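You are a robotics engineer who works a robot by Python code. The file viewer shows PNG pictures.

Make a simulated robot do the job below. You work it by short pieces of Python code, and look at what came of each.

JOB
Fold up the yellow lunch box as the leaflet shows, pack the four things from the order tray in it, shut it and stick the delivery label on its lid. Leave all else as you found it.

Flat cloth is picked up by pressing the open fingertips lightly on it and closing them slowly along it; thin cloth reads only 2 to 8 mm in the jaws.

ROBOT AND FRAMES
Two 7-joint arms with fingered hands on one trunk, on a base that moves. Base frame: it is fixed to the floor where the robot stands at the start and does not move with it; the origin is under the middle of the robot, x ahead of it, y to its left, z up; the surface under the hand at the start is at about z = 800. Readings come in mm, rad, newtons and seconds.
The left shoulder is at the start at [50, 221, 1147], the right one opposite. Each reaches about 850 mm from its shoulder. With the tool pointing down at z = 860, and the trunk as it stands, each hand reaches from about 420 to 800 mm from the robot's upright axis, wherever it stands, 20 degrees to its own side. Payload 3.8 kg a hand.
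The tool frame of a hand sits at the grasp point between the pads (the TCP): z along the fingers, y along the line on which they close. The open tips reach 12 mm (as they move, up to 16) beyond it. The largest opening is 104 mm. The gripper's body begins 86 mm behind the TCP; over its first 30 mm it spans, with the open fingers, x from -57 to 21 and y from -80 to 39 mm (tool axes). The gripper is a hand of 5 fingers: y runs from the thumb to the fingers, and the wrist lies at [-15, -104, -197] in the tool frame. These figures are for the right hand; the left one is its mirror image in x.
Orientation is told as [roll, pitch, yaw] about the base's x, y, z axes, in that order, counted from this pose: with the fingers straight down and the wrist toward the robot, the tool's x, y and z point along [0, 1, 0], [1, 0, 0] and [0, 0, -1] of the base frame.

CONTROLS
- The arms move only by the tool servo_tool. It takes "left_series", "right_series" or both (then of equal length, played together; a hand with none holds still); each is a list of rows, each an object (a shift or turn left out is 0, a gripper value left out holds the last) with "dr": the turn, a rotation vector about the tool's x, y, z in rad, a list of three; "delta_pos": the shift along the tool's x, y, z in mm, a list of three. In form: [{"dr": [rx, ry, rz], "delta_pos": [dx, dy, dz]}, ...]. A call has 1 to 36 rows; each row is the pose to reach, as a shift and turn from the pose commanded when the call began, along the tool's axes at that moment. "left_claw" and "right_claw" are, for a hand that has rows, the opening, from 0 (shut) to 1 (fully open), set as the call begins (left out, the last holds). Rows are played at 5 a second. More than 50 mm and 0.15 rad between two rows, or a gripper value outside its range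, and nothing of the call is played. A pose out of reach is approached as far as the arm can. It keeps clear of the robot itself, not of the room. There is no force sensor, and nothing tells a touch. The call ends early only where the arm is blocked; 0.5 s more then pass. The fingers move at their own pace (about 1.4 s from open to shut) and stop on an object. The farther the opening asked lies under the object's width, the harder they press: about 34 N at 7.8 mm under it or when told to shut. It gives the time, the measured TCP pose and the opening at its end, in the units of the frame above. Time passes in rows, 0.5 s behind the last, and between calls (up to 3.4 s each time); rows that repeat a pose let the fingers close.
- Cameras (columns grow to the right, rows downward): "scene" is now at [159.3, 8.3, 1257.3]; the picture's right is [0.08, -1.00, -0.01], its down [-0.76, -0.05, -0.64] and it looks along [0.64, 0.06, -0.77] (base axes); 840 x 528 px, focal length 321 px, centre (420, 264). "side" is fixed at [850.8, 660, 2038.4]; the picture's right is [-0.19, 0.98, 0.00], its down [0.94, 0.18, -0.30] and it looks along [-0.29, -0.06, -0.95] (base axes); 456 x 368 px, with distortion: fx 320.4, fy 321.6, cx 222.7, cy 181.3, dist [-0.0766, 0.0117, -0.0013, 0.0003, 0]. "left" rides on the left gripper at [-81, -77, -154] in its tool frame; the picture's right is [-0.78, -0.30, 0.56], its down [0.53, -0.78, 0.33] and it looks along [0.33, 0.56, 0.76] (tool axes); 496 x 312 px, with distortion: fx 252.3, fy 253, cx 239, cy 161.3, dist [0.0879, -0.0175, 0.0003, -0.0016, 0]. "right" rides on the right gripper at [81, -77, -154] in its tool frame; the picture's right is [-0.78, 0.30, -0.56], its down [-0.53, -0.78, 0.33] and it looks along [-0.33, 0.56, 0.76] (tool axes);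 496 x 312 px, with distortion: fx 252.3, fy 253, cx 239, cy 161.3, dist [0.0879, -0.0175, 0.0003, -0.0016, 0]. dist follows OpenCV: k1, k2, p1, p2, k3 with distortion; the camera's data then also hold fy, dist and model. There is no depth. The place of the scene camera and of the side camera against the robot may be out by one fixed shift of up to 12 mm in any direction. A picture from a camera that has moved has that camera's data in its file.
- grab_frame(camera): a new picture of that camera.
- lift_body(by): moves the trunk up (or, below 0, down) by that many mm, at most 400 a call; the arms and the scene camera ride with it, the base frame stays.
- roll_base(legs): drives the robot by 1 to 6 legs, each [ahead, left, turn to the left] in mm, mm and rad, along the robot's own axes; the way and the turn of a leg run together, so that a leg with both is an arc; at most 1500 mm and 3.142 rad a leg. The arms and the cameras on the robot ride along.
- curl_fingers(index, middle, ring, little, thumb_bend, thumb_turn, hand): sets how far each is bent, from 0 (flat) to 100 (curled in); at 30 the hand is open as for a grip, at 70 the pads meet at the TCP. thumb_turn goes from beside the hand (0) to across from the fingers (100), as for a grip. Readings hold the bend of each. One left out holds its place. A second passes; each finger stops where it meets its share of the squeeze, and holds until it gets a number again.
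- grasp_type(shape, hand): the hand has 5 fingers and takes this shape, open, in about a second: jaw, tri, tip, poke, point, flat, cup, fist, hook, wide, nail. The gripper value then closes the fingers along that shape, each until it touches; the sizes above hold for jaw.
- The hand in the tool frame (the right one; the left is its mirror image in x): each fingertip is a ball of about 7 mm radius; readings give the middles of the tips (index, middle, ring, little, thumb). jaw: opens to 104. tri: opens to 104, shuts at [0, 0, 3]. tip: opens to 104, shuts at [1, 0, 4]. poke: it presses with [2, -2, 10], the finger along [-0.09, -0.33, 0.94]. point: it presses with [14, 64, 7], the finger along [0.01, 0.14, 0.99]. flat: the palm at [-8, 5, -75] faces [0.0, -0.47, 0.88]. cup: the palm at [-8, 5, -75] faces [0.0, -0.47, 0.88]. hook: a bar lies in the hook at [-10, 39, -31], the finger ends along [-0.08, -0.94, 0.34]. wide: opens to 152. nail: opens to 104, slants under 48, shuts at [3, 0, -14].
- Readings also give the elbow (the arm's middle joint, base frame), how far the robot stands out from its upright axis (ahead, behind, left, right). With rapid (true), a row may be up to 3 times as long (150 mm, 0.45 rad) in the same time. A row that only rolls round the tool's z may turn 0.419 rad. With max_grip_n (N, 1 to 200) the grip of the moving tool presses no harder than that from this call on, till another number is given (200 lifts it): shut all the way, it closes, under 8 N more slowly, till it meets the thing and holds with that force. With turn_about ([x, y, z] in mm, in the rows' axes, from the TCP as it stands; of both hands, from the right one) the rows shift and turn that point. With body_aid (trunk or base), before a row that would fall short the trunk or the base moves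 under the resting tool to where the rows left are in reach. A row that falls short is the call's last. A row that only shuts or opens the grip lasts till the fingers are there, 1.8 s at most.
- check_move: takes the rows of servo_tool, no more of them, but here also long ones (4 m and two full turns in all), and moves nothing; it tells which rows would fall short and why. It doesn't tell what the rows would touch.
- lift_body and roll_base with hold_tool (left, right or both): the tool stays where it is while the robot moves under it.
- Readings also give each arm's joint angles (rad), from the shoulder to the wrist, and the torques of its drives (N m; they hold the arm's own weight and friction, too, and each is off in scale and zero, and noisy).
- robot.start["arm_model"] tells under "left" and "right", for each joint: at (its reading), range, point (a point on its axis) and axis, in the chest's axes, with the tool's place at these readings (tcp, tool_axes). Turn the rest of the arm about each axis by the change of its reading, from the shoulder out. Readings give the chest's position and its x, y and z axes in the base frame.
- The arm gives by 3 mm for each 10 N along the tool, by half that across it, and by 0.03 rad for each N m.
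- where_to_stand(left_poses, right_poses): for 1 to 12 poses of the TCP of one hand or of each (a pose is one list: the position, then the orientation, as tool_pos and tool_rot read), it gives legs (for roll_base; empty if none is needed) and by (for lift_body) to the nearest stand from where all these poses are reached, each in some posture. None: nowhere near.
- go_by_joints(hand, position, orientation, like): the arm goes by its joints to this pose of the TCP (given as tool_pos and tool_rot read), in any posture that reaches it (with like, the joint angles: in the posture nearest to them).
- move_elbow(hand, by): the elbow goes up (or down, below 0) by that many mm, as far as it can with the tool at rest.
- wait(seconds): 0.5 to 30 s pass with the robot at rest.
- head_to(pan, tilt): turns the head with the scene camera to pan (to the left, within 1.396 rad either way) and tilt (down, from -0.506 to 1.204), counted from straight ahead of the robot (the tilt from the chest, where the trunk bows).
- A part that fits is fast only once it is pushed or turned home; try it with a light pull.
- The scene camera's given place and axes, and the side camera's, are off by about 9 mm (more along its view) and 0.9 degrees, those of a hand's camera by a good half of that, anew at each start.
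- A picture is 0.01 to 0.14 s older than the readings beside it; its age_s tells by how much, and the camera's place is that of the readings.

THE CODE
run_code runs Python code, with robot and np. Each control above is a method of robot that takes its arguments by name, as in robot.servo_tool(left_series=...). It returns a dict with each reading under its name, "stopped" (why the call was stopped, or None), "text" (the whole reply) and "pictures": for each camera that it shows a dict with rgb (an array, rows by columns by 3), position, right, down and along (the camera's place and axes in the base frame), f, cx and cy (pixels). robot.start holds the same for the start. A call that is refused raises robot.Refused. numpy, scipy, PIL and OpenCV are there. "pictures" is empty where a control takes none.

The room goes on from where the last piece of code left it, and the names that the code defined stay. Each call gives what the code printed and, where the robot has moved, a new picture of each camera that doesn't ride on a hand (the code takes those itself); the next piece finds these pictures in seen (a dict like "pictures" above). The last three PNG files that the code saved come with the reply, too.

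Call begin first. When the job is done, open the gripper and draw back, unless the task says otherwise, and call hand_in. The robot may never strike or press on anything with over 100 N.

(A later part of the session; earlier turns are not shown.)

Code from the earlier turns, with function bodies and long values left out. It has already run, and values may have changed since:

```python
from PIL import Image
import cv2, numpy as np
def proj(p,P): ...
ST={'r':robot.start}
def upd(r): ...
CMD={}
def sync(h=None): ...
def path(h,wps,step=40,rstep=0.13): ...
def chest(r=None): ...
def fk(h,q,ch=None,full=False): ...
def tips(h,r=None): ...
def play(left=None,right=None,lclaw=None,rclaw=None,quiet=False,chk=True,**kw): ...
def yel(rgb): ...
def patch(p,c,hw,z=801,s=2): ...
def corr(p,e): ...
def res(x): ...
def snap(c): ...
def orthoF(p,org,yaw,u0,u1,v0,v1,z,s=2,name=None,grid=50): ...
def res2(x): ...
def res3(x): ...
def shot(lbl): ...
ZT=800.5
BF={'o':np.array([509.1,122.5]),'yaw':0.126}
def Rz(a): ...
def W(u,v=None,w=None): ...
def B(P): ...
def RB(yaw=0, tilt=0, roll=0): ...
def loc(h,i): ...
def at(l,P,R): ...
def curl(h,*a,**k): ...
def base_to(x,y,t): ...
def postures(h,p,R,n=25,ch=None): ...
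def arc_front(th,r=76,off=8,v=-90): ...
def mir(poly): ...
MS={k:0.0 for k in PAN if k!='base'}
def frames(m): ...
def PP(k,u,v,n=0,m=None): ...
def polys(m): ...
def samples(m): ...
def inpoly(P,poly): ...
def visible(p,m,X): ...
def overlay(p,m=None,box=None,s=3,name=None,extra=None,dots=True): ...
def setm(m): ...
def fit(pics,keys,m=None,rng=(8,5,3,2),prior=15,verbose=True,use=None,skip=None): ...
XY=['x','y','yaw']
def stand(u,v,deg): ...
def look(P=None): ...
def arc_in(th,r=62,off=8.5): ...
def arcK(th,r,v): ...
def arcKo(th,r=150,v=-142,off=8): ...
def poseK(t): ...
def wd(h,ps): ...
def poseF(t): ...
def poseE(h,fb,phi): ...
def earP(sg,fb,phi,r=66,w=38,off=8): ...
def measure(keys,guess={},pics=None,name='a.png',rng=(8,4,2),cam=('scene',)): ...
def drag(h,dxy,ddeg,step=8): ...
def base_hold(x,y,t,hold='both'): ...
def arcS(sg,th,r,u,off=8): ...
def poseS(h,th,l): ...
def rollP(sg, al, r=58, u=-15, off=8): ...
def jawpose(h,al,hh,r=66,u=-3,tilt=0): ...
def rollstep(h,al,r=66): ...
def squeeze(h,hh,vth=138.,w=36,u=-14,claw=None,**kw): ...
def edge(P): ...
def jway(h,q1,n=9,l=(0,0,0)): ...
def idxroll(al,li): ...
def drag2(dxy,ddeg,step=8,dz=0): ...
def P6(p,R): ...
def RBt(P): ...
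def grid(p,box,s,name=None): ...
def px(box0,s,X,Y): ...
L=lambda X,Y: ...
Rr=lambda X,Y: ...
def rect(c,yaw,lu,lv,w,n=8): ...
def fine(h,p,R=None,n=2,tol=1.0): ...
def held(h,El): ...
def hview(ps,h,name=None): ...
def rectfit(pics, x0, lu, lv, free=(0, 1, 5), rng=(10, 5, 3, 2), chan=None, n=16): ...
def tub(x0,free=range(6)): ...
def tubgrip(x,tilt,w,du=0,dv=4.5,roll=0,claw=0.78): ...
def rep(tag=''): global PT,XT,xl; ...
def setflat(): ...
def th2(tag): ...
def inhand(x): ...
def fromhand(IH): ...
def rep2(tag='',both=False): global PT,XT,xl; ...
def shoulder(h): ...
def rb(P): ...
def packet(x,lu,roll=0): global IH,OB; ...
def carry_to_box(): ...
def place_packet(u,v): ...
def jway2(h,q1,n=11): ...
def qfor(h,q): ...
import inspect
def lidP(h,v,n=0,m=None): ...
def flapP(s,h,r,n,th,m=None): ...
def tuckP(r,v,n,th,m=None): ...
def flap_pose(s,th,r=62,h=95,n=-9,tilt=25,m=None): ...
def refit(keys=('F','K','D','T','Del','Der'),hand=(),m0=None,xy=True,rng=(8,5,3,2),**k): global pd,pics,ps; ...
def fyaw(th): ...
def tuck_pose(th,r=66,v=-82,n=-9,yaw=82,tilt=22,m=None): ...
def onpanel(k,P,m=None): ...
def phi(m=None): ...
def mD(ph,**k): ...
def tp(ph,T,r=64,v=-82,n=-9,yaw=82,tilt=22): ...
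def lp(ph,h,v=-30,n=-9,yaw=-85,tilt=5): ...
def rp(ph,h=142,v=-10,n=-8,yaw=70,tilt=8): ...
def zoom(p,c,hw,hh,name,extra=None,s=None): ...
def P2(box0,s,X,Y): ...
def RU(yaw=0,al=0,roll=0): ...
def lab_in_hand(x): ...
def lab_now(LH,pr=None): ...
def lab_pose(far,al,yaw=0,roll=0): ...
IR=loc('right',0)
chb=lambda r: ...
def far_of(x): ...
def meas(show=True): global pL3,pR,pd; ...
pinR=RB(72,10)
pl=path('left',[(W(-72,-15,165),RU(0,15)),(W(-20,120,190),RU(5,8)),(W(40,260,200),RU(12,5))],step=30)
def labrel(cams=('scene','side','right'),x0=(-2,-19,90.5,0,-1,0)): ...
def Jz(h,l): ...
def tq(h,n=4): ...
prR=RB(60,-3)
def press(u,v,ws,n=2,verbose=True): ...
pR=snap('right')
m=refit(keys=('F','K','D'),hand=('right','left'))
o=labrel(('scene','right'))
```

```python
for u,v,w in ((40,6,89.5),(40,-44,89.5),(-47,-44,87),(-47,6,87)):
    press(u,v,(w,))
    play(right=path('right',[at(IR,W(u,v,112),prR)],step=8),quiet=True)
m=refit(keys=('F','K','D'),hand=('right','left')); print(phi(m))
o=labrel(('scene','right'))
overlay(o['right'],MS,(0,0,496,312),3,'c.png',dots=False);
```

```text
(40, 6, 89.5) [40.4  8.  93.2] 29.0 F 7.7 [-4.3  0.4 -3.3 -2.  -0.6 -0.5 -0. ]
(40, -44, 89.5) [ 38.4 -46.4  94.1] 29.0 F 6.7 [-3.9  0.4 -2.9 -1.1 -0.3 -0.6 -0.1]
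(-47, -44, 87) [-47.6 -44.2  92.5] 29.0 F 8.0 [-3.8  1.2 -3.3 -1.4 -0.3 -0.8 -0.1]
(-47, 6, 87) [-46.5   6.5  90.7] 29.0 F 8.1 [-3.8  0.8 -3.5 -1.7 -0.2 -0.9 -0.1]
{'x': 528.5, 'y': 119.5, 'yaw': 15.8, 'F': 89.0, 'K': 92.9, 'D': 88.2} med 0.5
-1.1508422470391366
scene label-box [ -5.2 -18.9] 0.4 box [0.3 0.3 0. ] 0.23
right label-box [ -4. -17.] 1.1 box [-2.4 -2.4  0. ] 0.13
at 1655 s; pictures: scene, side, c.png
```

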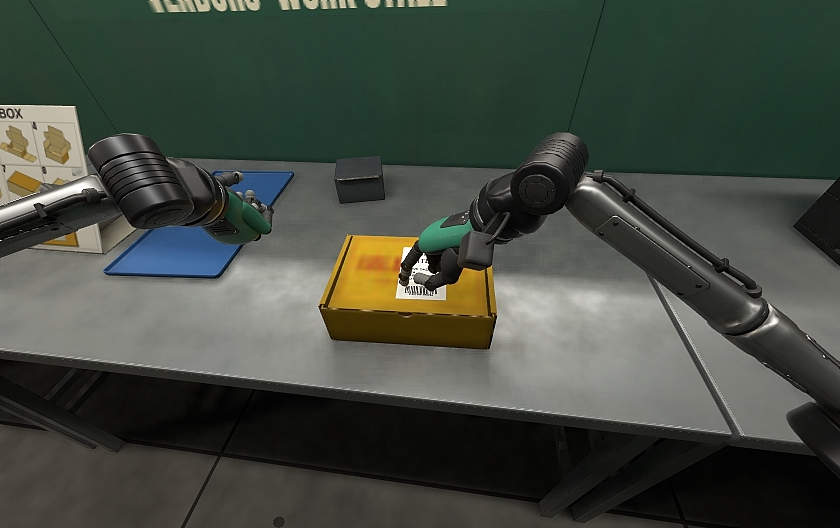

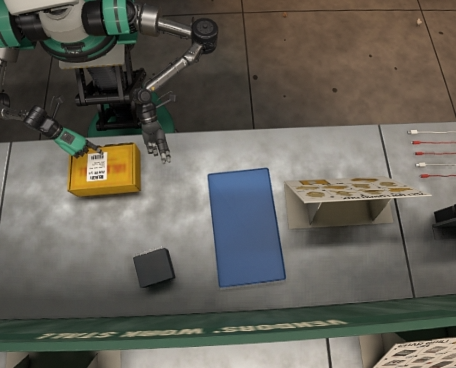

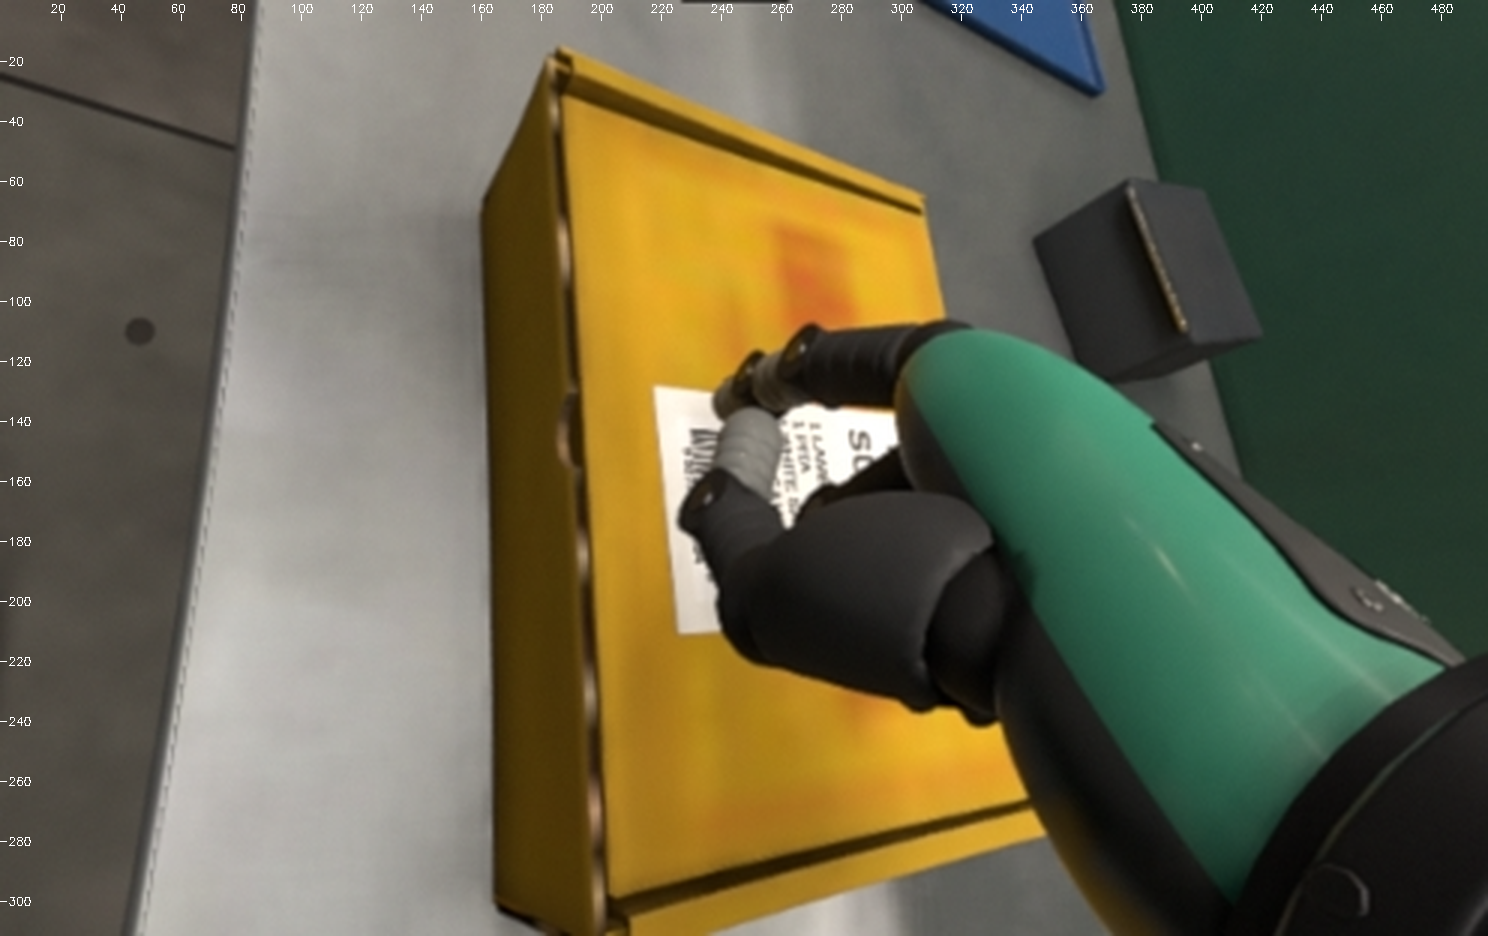

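```python
play(right=path('right',[at(IR,W(-10,-19,112),prR)],step=12),quiet=True)
press(-10,-19,(92.5,))
play(right=path('right',[at(IR,W(2,-19,92.7),prR)],step=2),quiet=True); print(B(tips('right')[0]).round(1))
play(right=path('right',[at(IR,W(2,-19,115),prR),at(IR,W(20,-150,190),pinR)],step=15),quiet=True)
o=labrel()
orthoF(o['scene'],BF['o'],BF['yaw'],-120,120,-160,160,ZT+88,4,'a.png',20);
```

```text
(-10, -19, 92.5) [-10.3 -19.6  92.1] 29.0 F 3.2 [-1.7  0.3 -1.3 -0.7 -0.2 -0.3 -0. ]
[  0.6 -18.4  92.7]
scene label-box [ -4.9 -18.7] 0.7 box [0.3 0.3 0. ] 0.26
side label-box [ -4.  -18.7] -0.0 box [-1.9  1.5  0. ] 0.02
right label-box [ -4.5 -19.7] 2.3 box [ 0.  -2.6  0. ] 0.19
at 1666 s; pictures: scene, side, a.png
```

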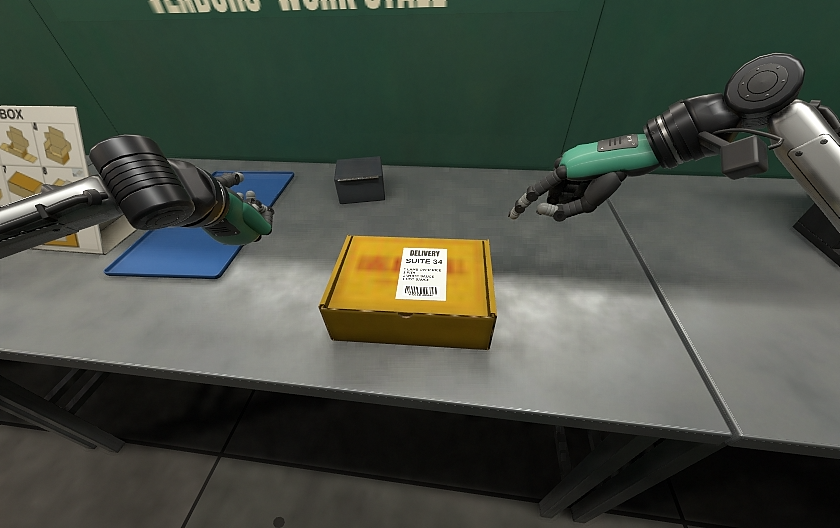

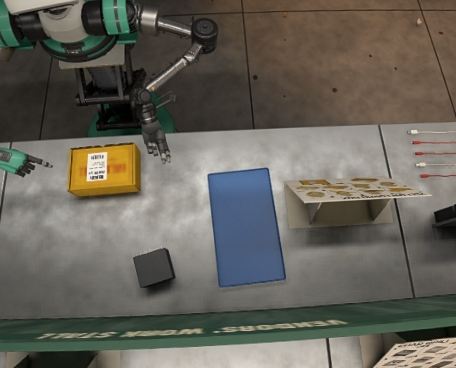

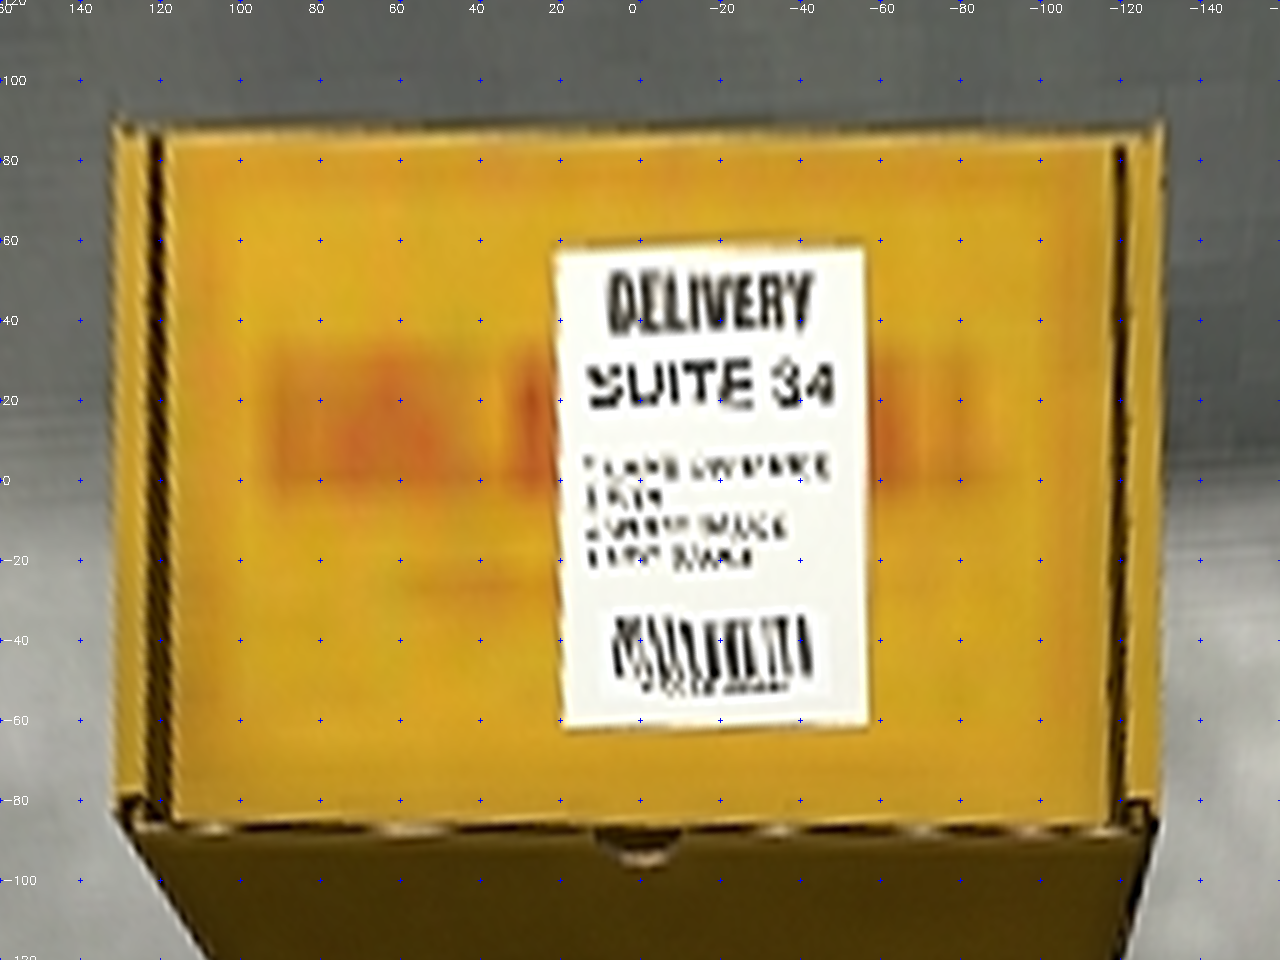

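```python
pb=snap('scene')
play(right=path('right',[at(IR,W(-40,-60,150),prR),at(IR,W(-72,-19,112),prR)],step=25),quiet=True)
press(-72,-19,(92,90))
t0=tq('right',2)
for u in (-68,-64,-60,-56):
    play(right=path('right',[at(IR,W(u,-19,90.3),prR)],step=2),quiet=True); print(u,B(tips('right')[0]).round(1),(np.array(ST['r']['right_joint torques'])-t0).round(1))
play(right=path('right',[at(IR,W(-56,-19,115),prR),at(IR,W(20,-150,190),pinR)],step=15),quiet=True)
o=labrel(('scene','side'))
orthoF(o['scene'],BF['o'],BF['yaw'],-120,120,-160,160,ZT+88,4,'a.png',20);
```

```text
(-72, -19, 92) [-72.7 -19.7  89.9] 29.0 F 0.6 [-0.4 -0.3 -0.3  0.  -0.  -0.1 -0. ]
(-72, -19, 90) [-73.3 -18.4  91. ] 29.0 F 2.7 [-1.2  0.4 -1.  -0.6 -0.2 -0.5 -0.1]
-68 [-69.5 -20.1  89.1] [ 0.6 -0.3  0.4 -0.7 -0.3  0.4 -0. ]
-64 [-66.2 -19.6  90. ] [ 0.8 -0.2  0.5 -0.5 -0.5  0.4  0. ]
-60 [-59.4 -20.1  90.5] [ 1.1 -0.6  0.6 -0.5 -0.4  0.5  0.1]
-56 [-56.2 -20.4  90. ] [ 1.2 -0.6  0.6 -0.1 -0.5  0.4  0.1]
scene label-box [ -3.7 -18.7] 0.7 box [10.   1.3  0. ] 0.27
side label-box [ -3.2 -19. ] 0.2 box [8.6 2.8 0. ] 0.01
at 1681 s; pictures: scene, side, a.png
```

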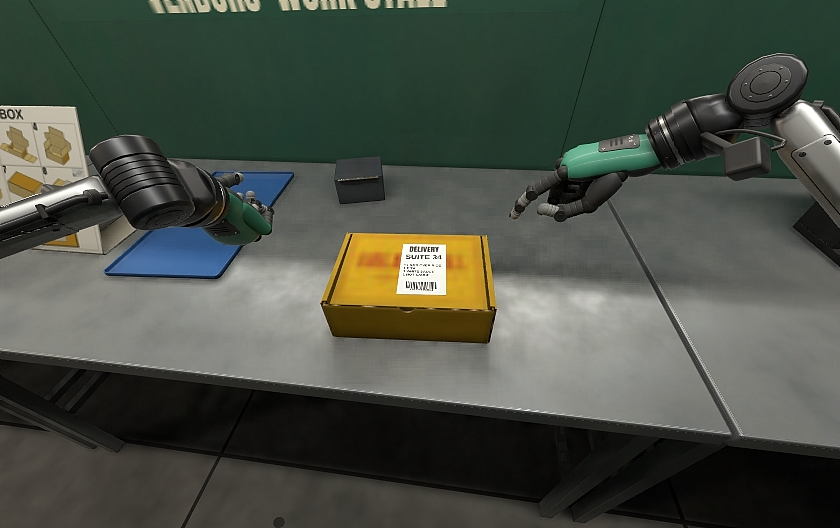

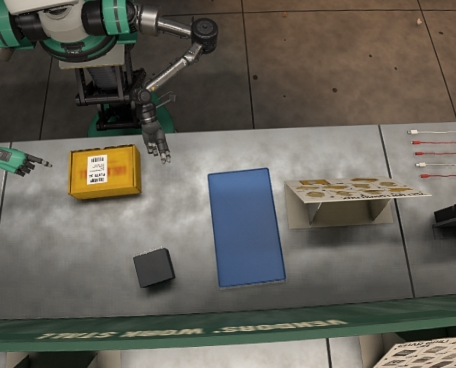

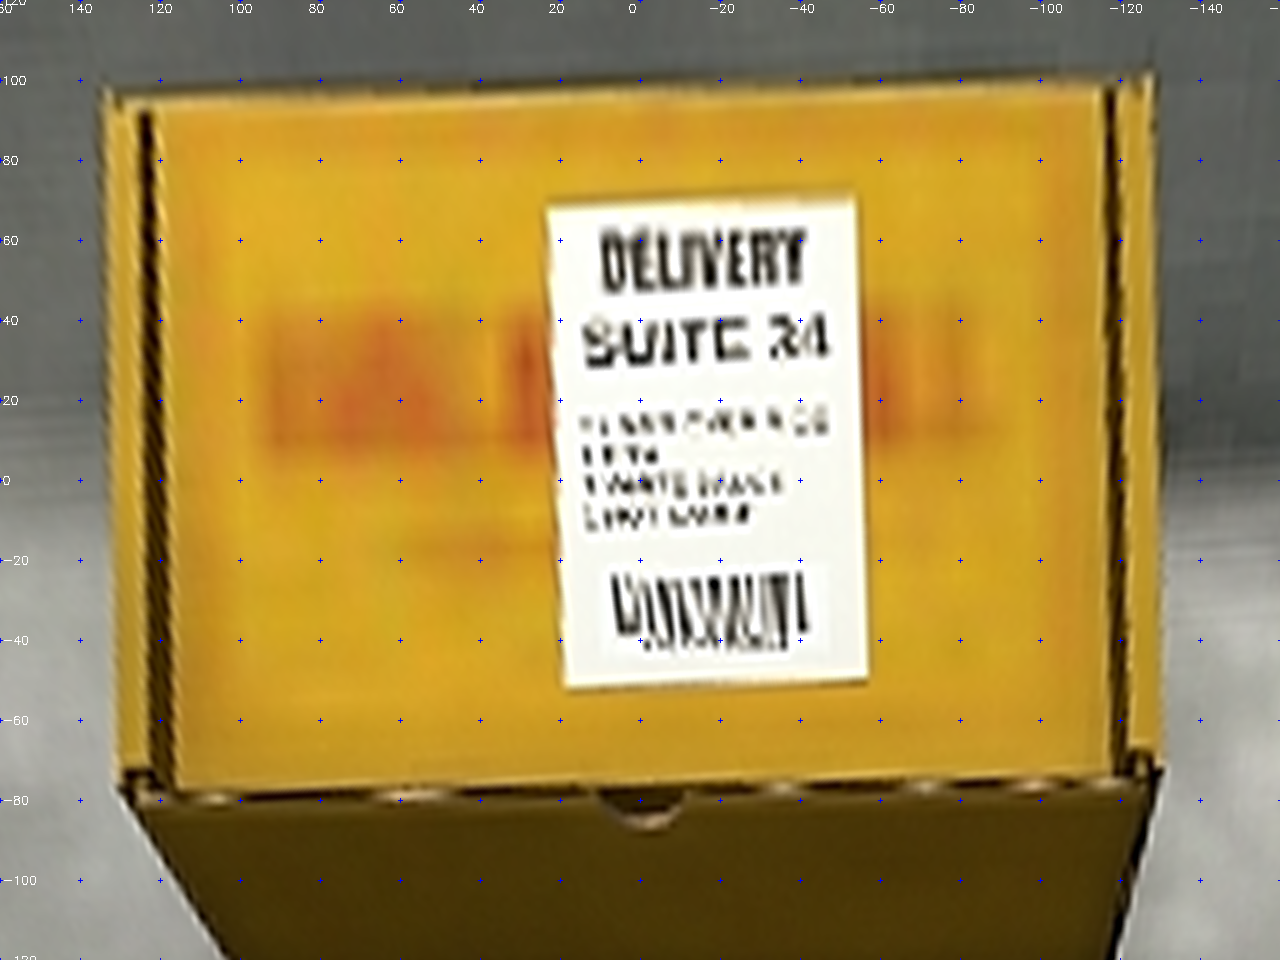

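```python
play(right=path('right',[at(IR,W(-20,-230,250),RB(65,10))]),left=path('left',[(W(40,280,260),RU(12,0))]),quiet=True)
upd(robot.grasp_type(shape='jaw',hand='right')); upd(robot.grasp_type(shape='jaw',hand='left')); sync()
play(left=[CMD['left']]*3,right=[CMD['right']]*3,lclaw=1.0,rclaw=1.0,max_grip_n=200,quiet=True)
upd(robot.roll_base(legs=[[-130.,0.,0.]])); sync(); print(ST['r']['stopped'],ST['r']['left_finger_gap'],ST['r']['right_finger_gap'])
upd(robot.wait(seconds=10))
look(W(60,120,60)); ps=snap('scene'); pd=snap('side')
s0=np.array(Image.open('s0_side.png').convert('RGB')); print(s0.shape,pd['rgb'].shape)
if s0.shape!=pd['rgb'].shape: s0=np.array(Image.fromarray(s0).resize(pd['rgb'].shape[1::-1]))
Image.fromarray(np.concatenate([s0,pd['rgb']],1)).resize((1824,736),Image.LANCZOS).save('a.png')
c=proj(ps,np.array([W(10,0,50)]))[0]; zoom(ps,c,110,70,'b.png')
m=fit([ps,pd],XY+['F','K','D'],dict(MS,x=MS['x']+9,y=MS['y']+4,yaw=MS['yaw']+1.2)); print(phi(m))
```

```text
None 98.2 101.3
(368, 456, 3) (368, 456, 3)
{'x': 539.8, 'y': 124.7, 'yaw': 17.2, 'F': 86.3, 'K': 93.0, 'D': 88.4} med 0.34
-1.4012089584446272
at 1698 s; pictures: scene, side, a.png, b.png
```

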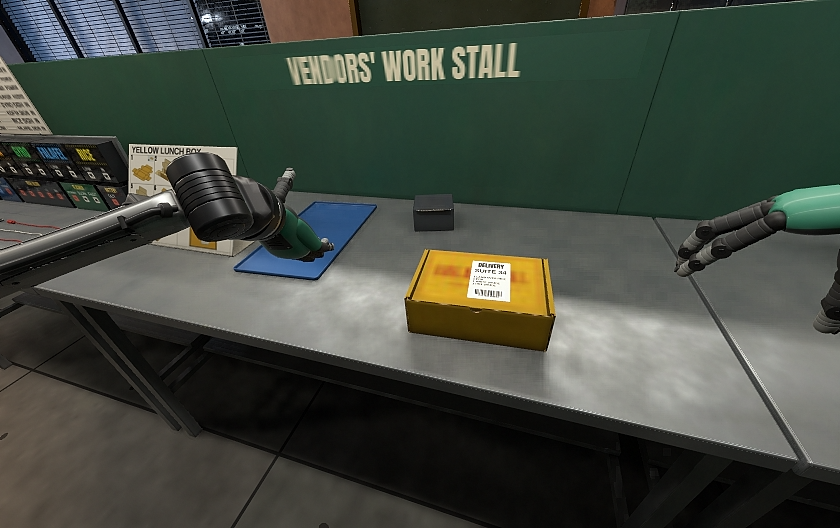

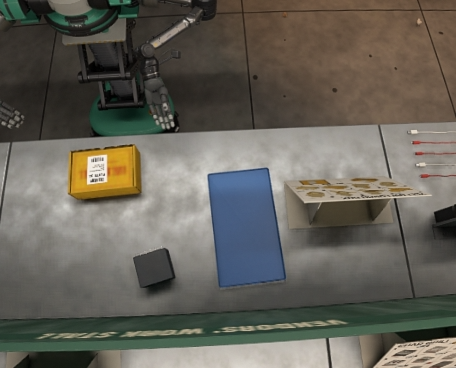

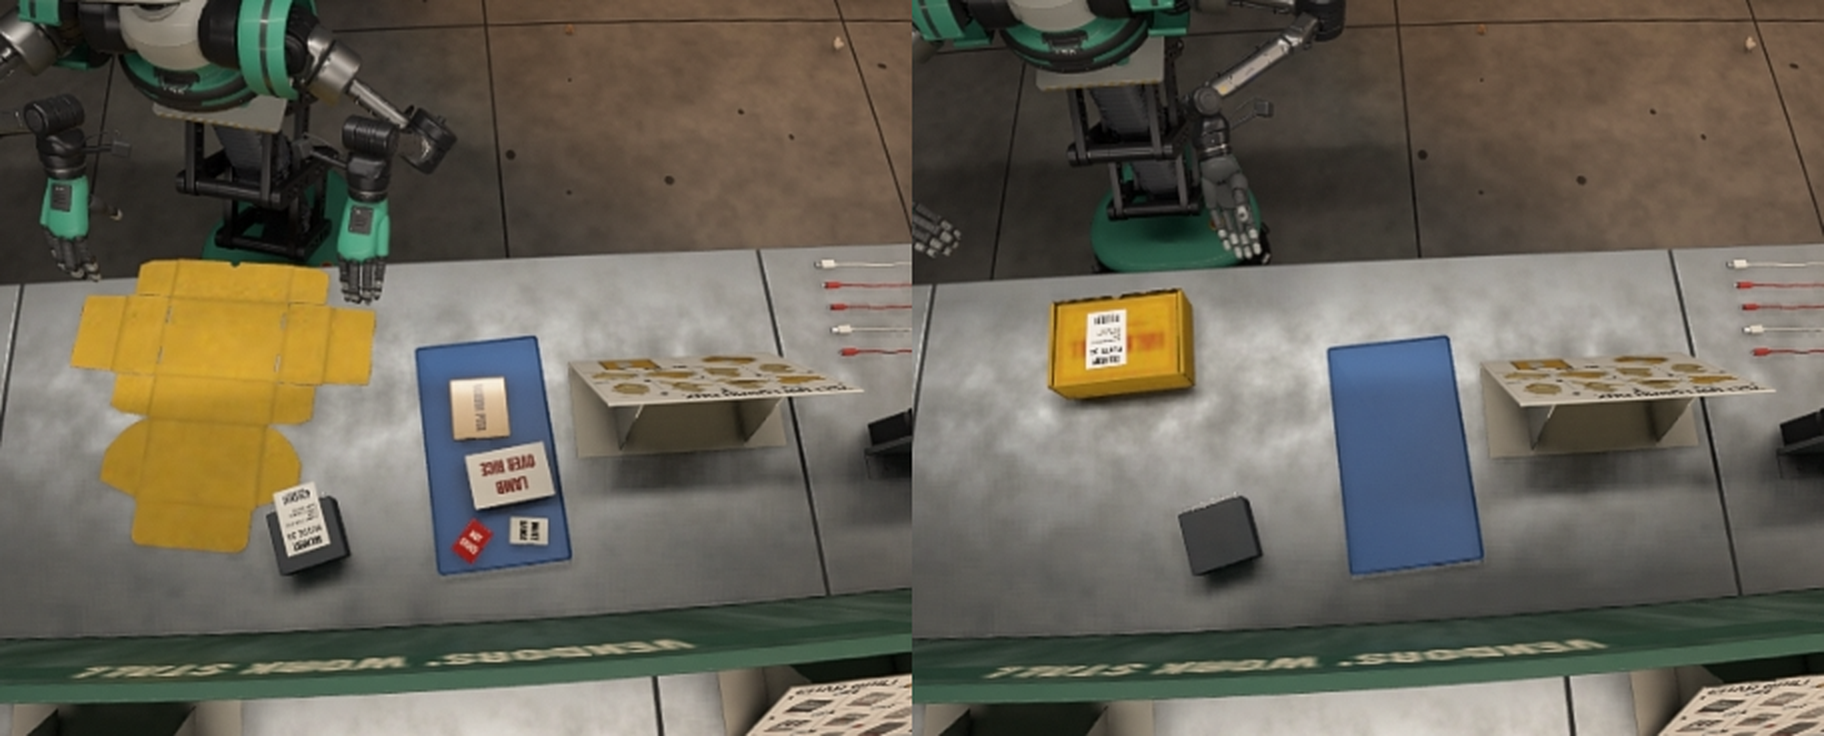

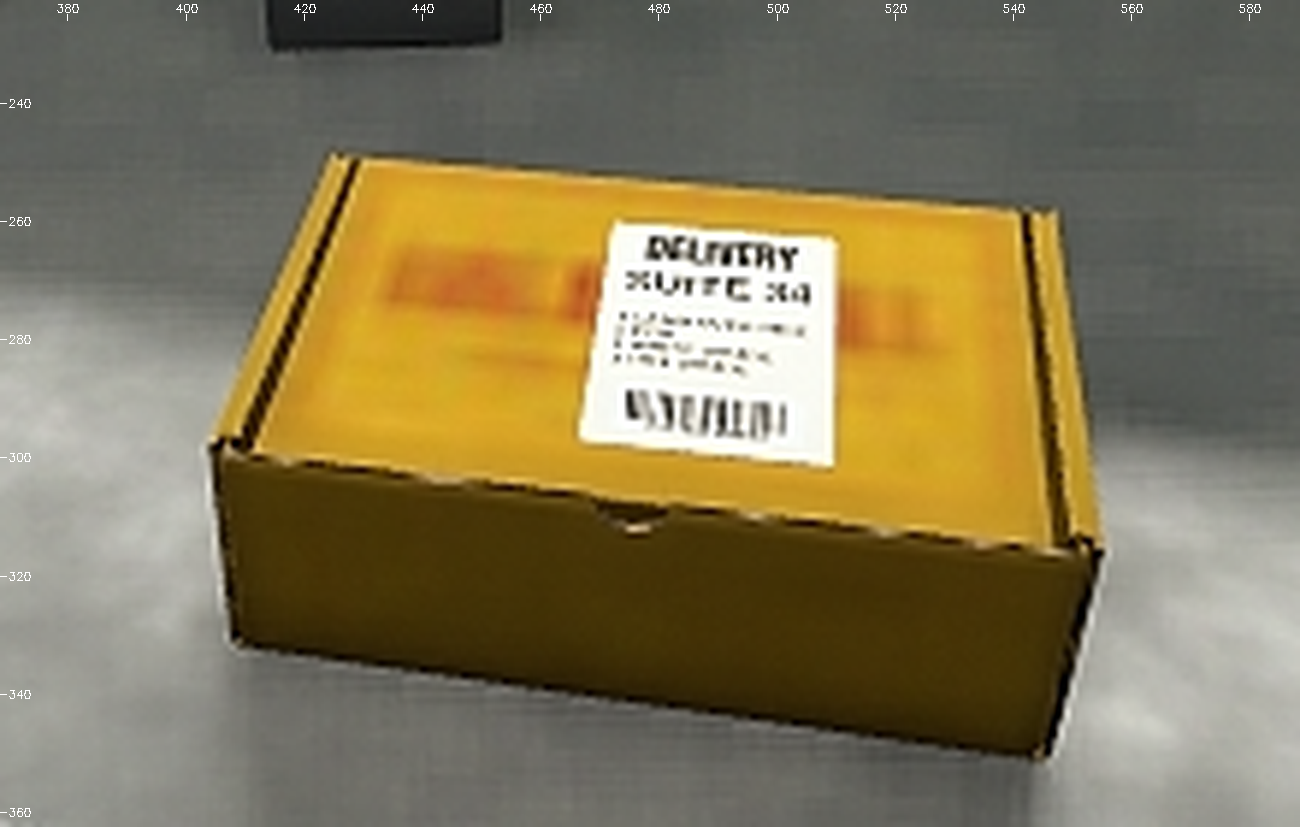

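Request:
hand_in()

```text
Handed in.
```

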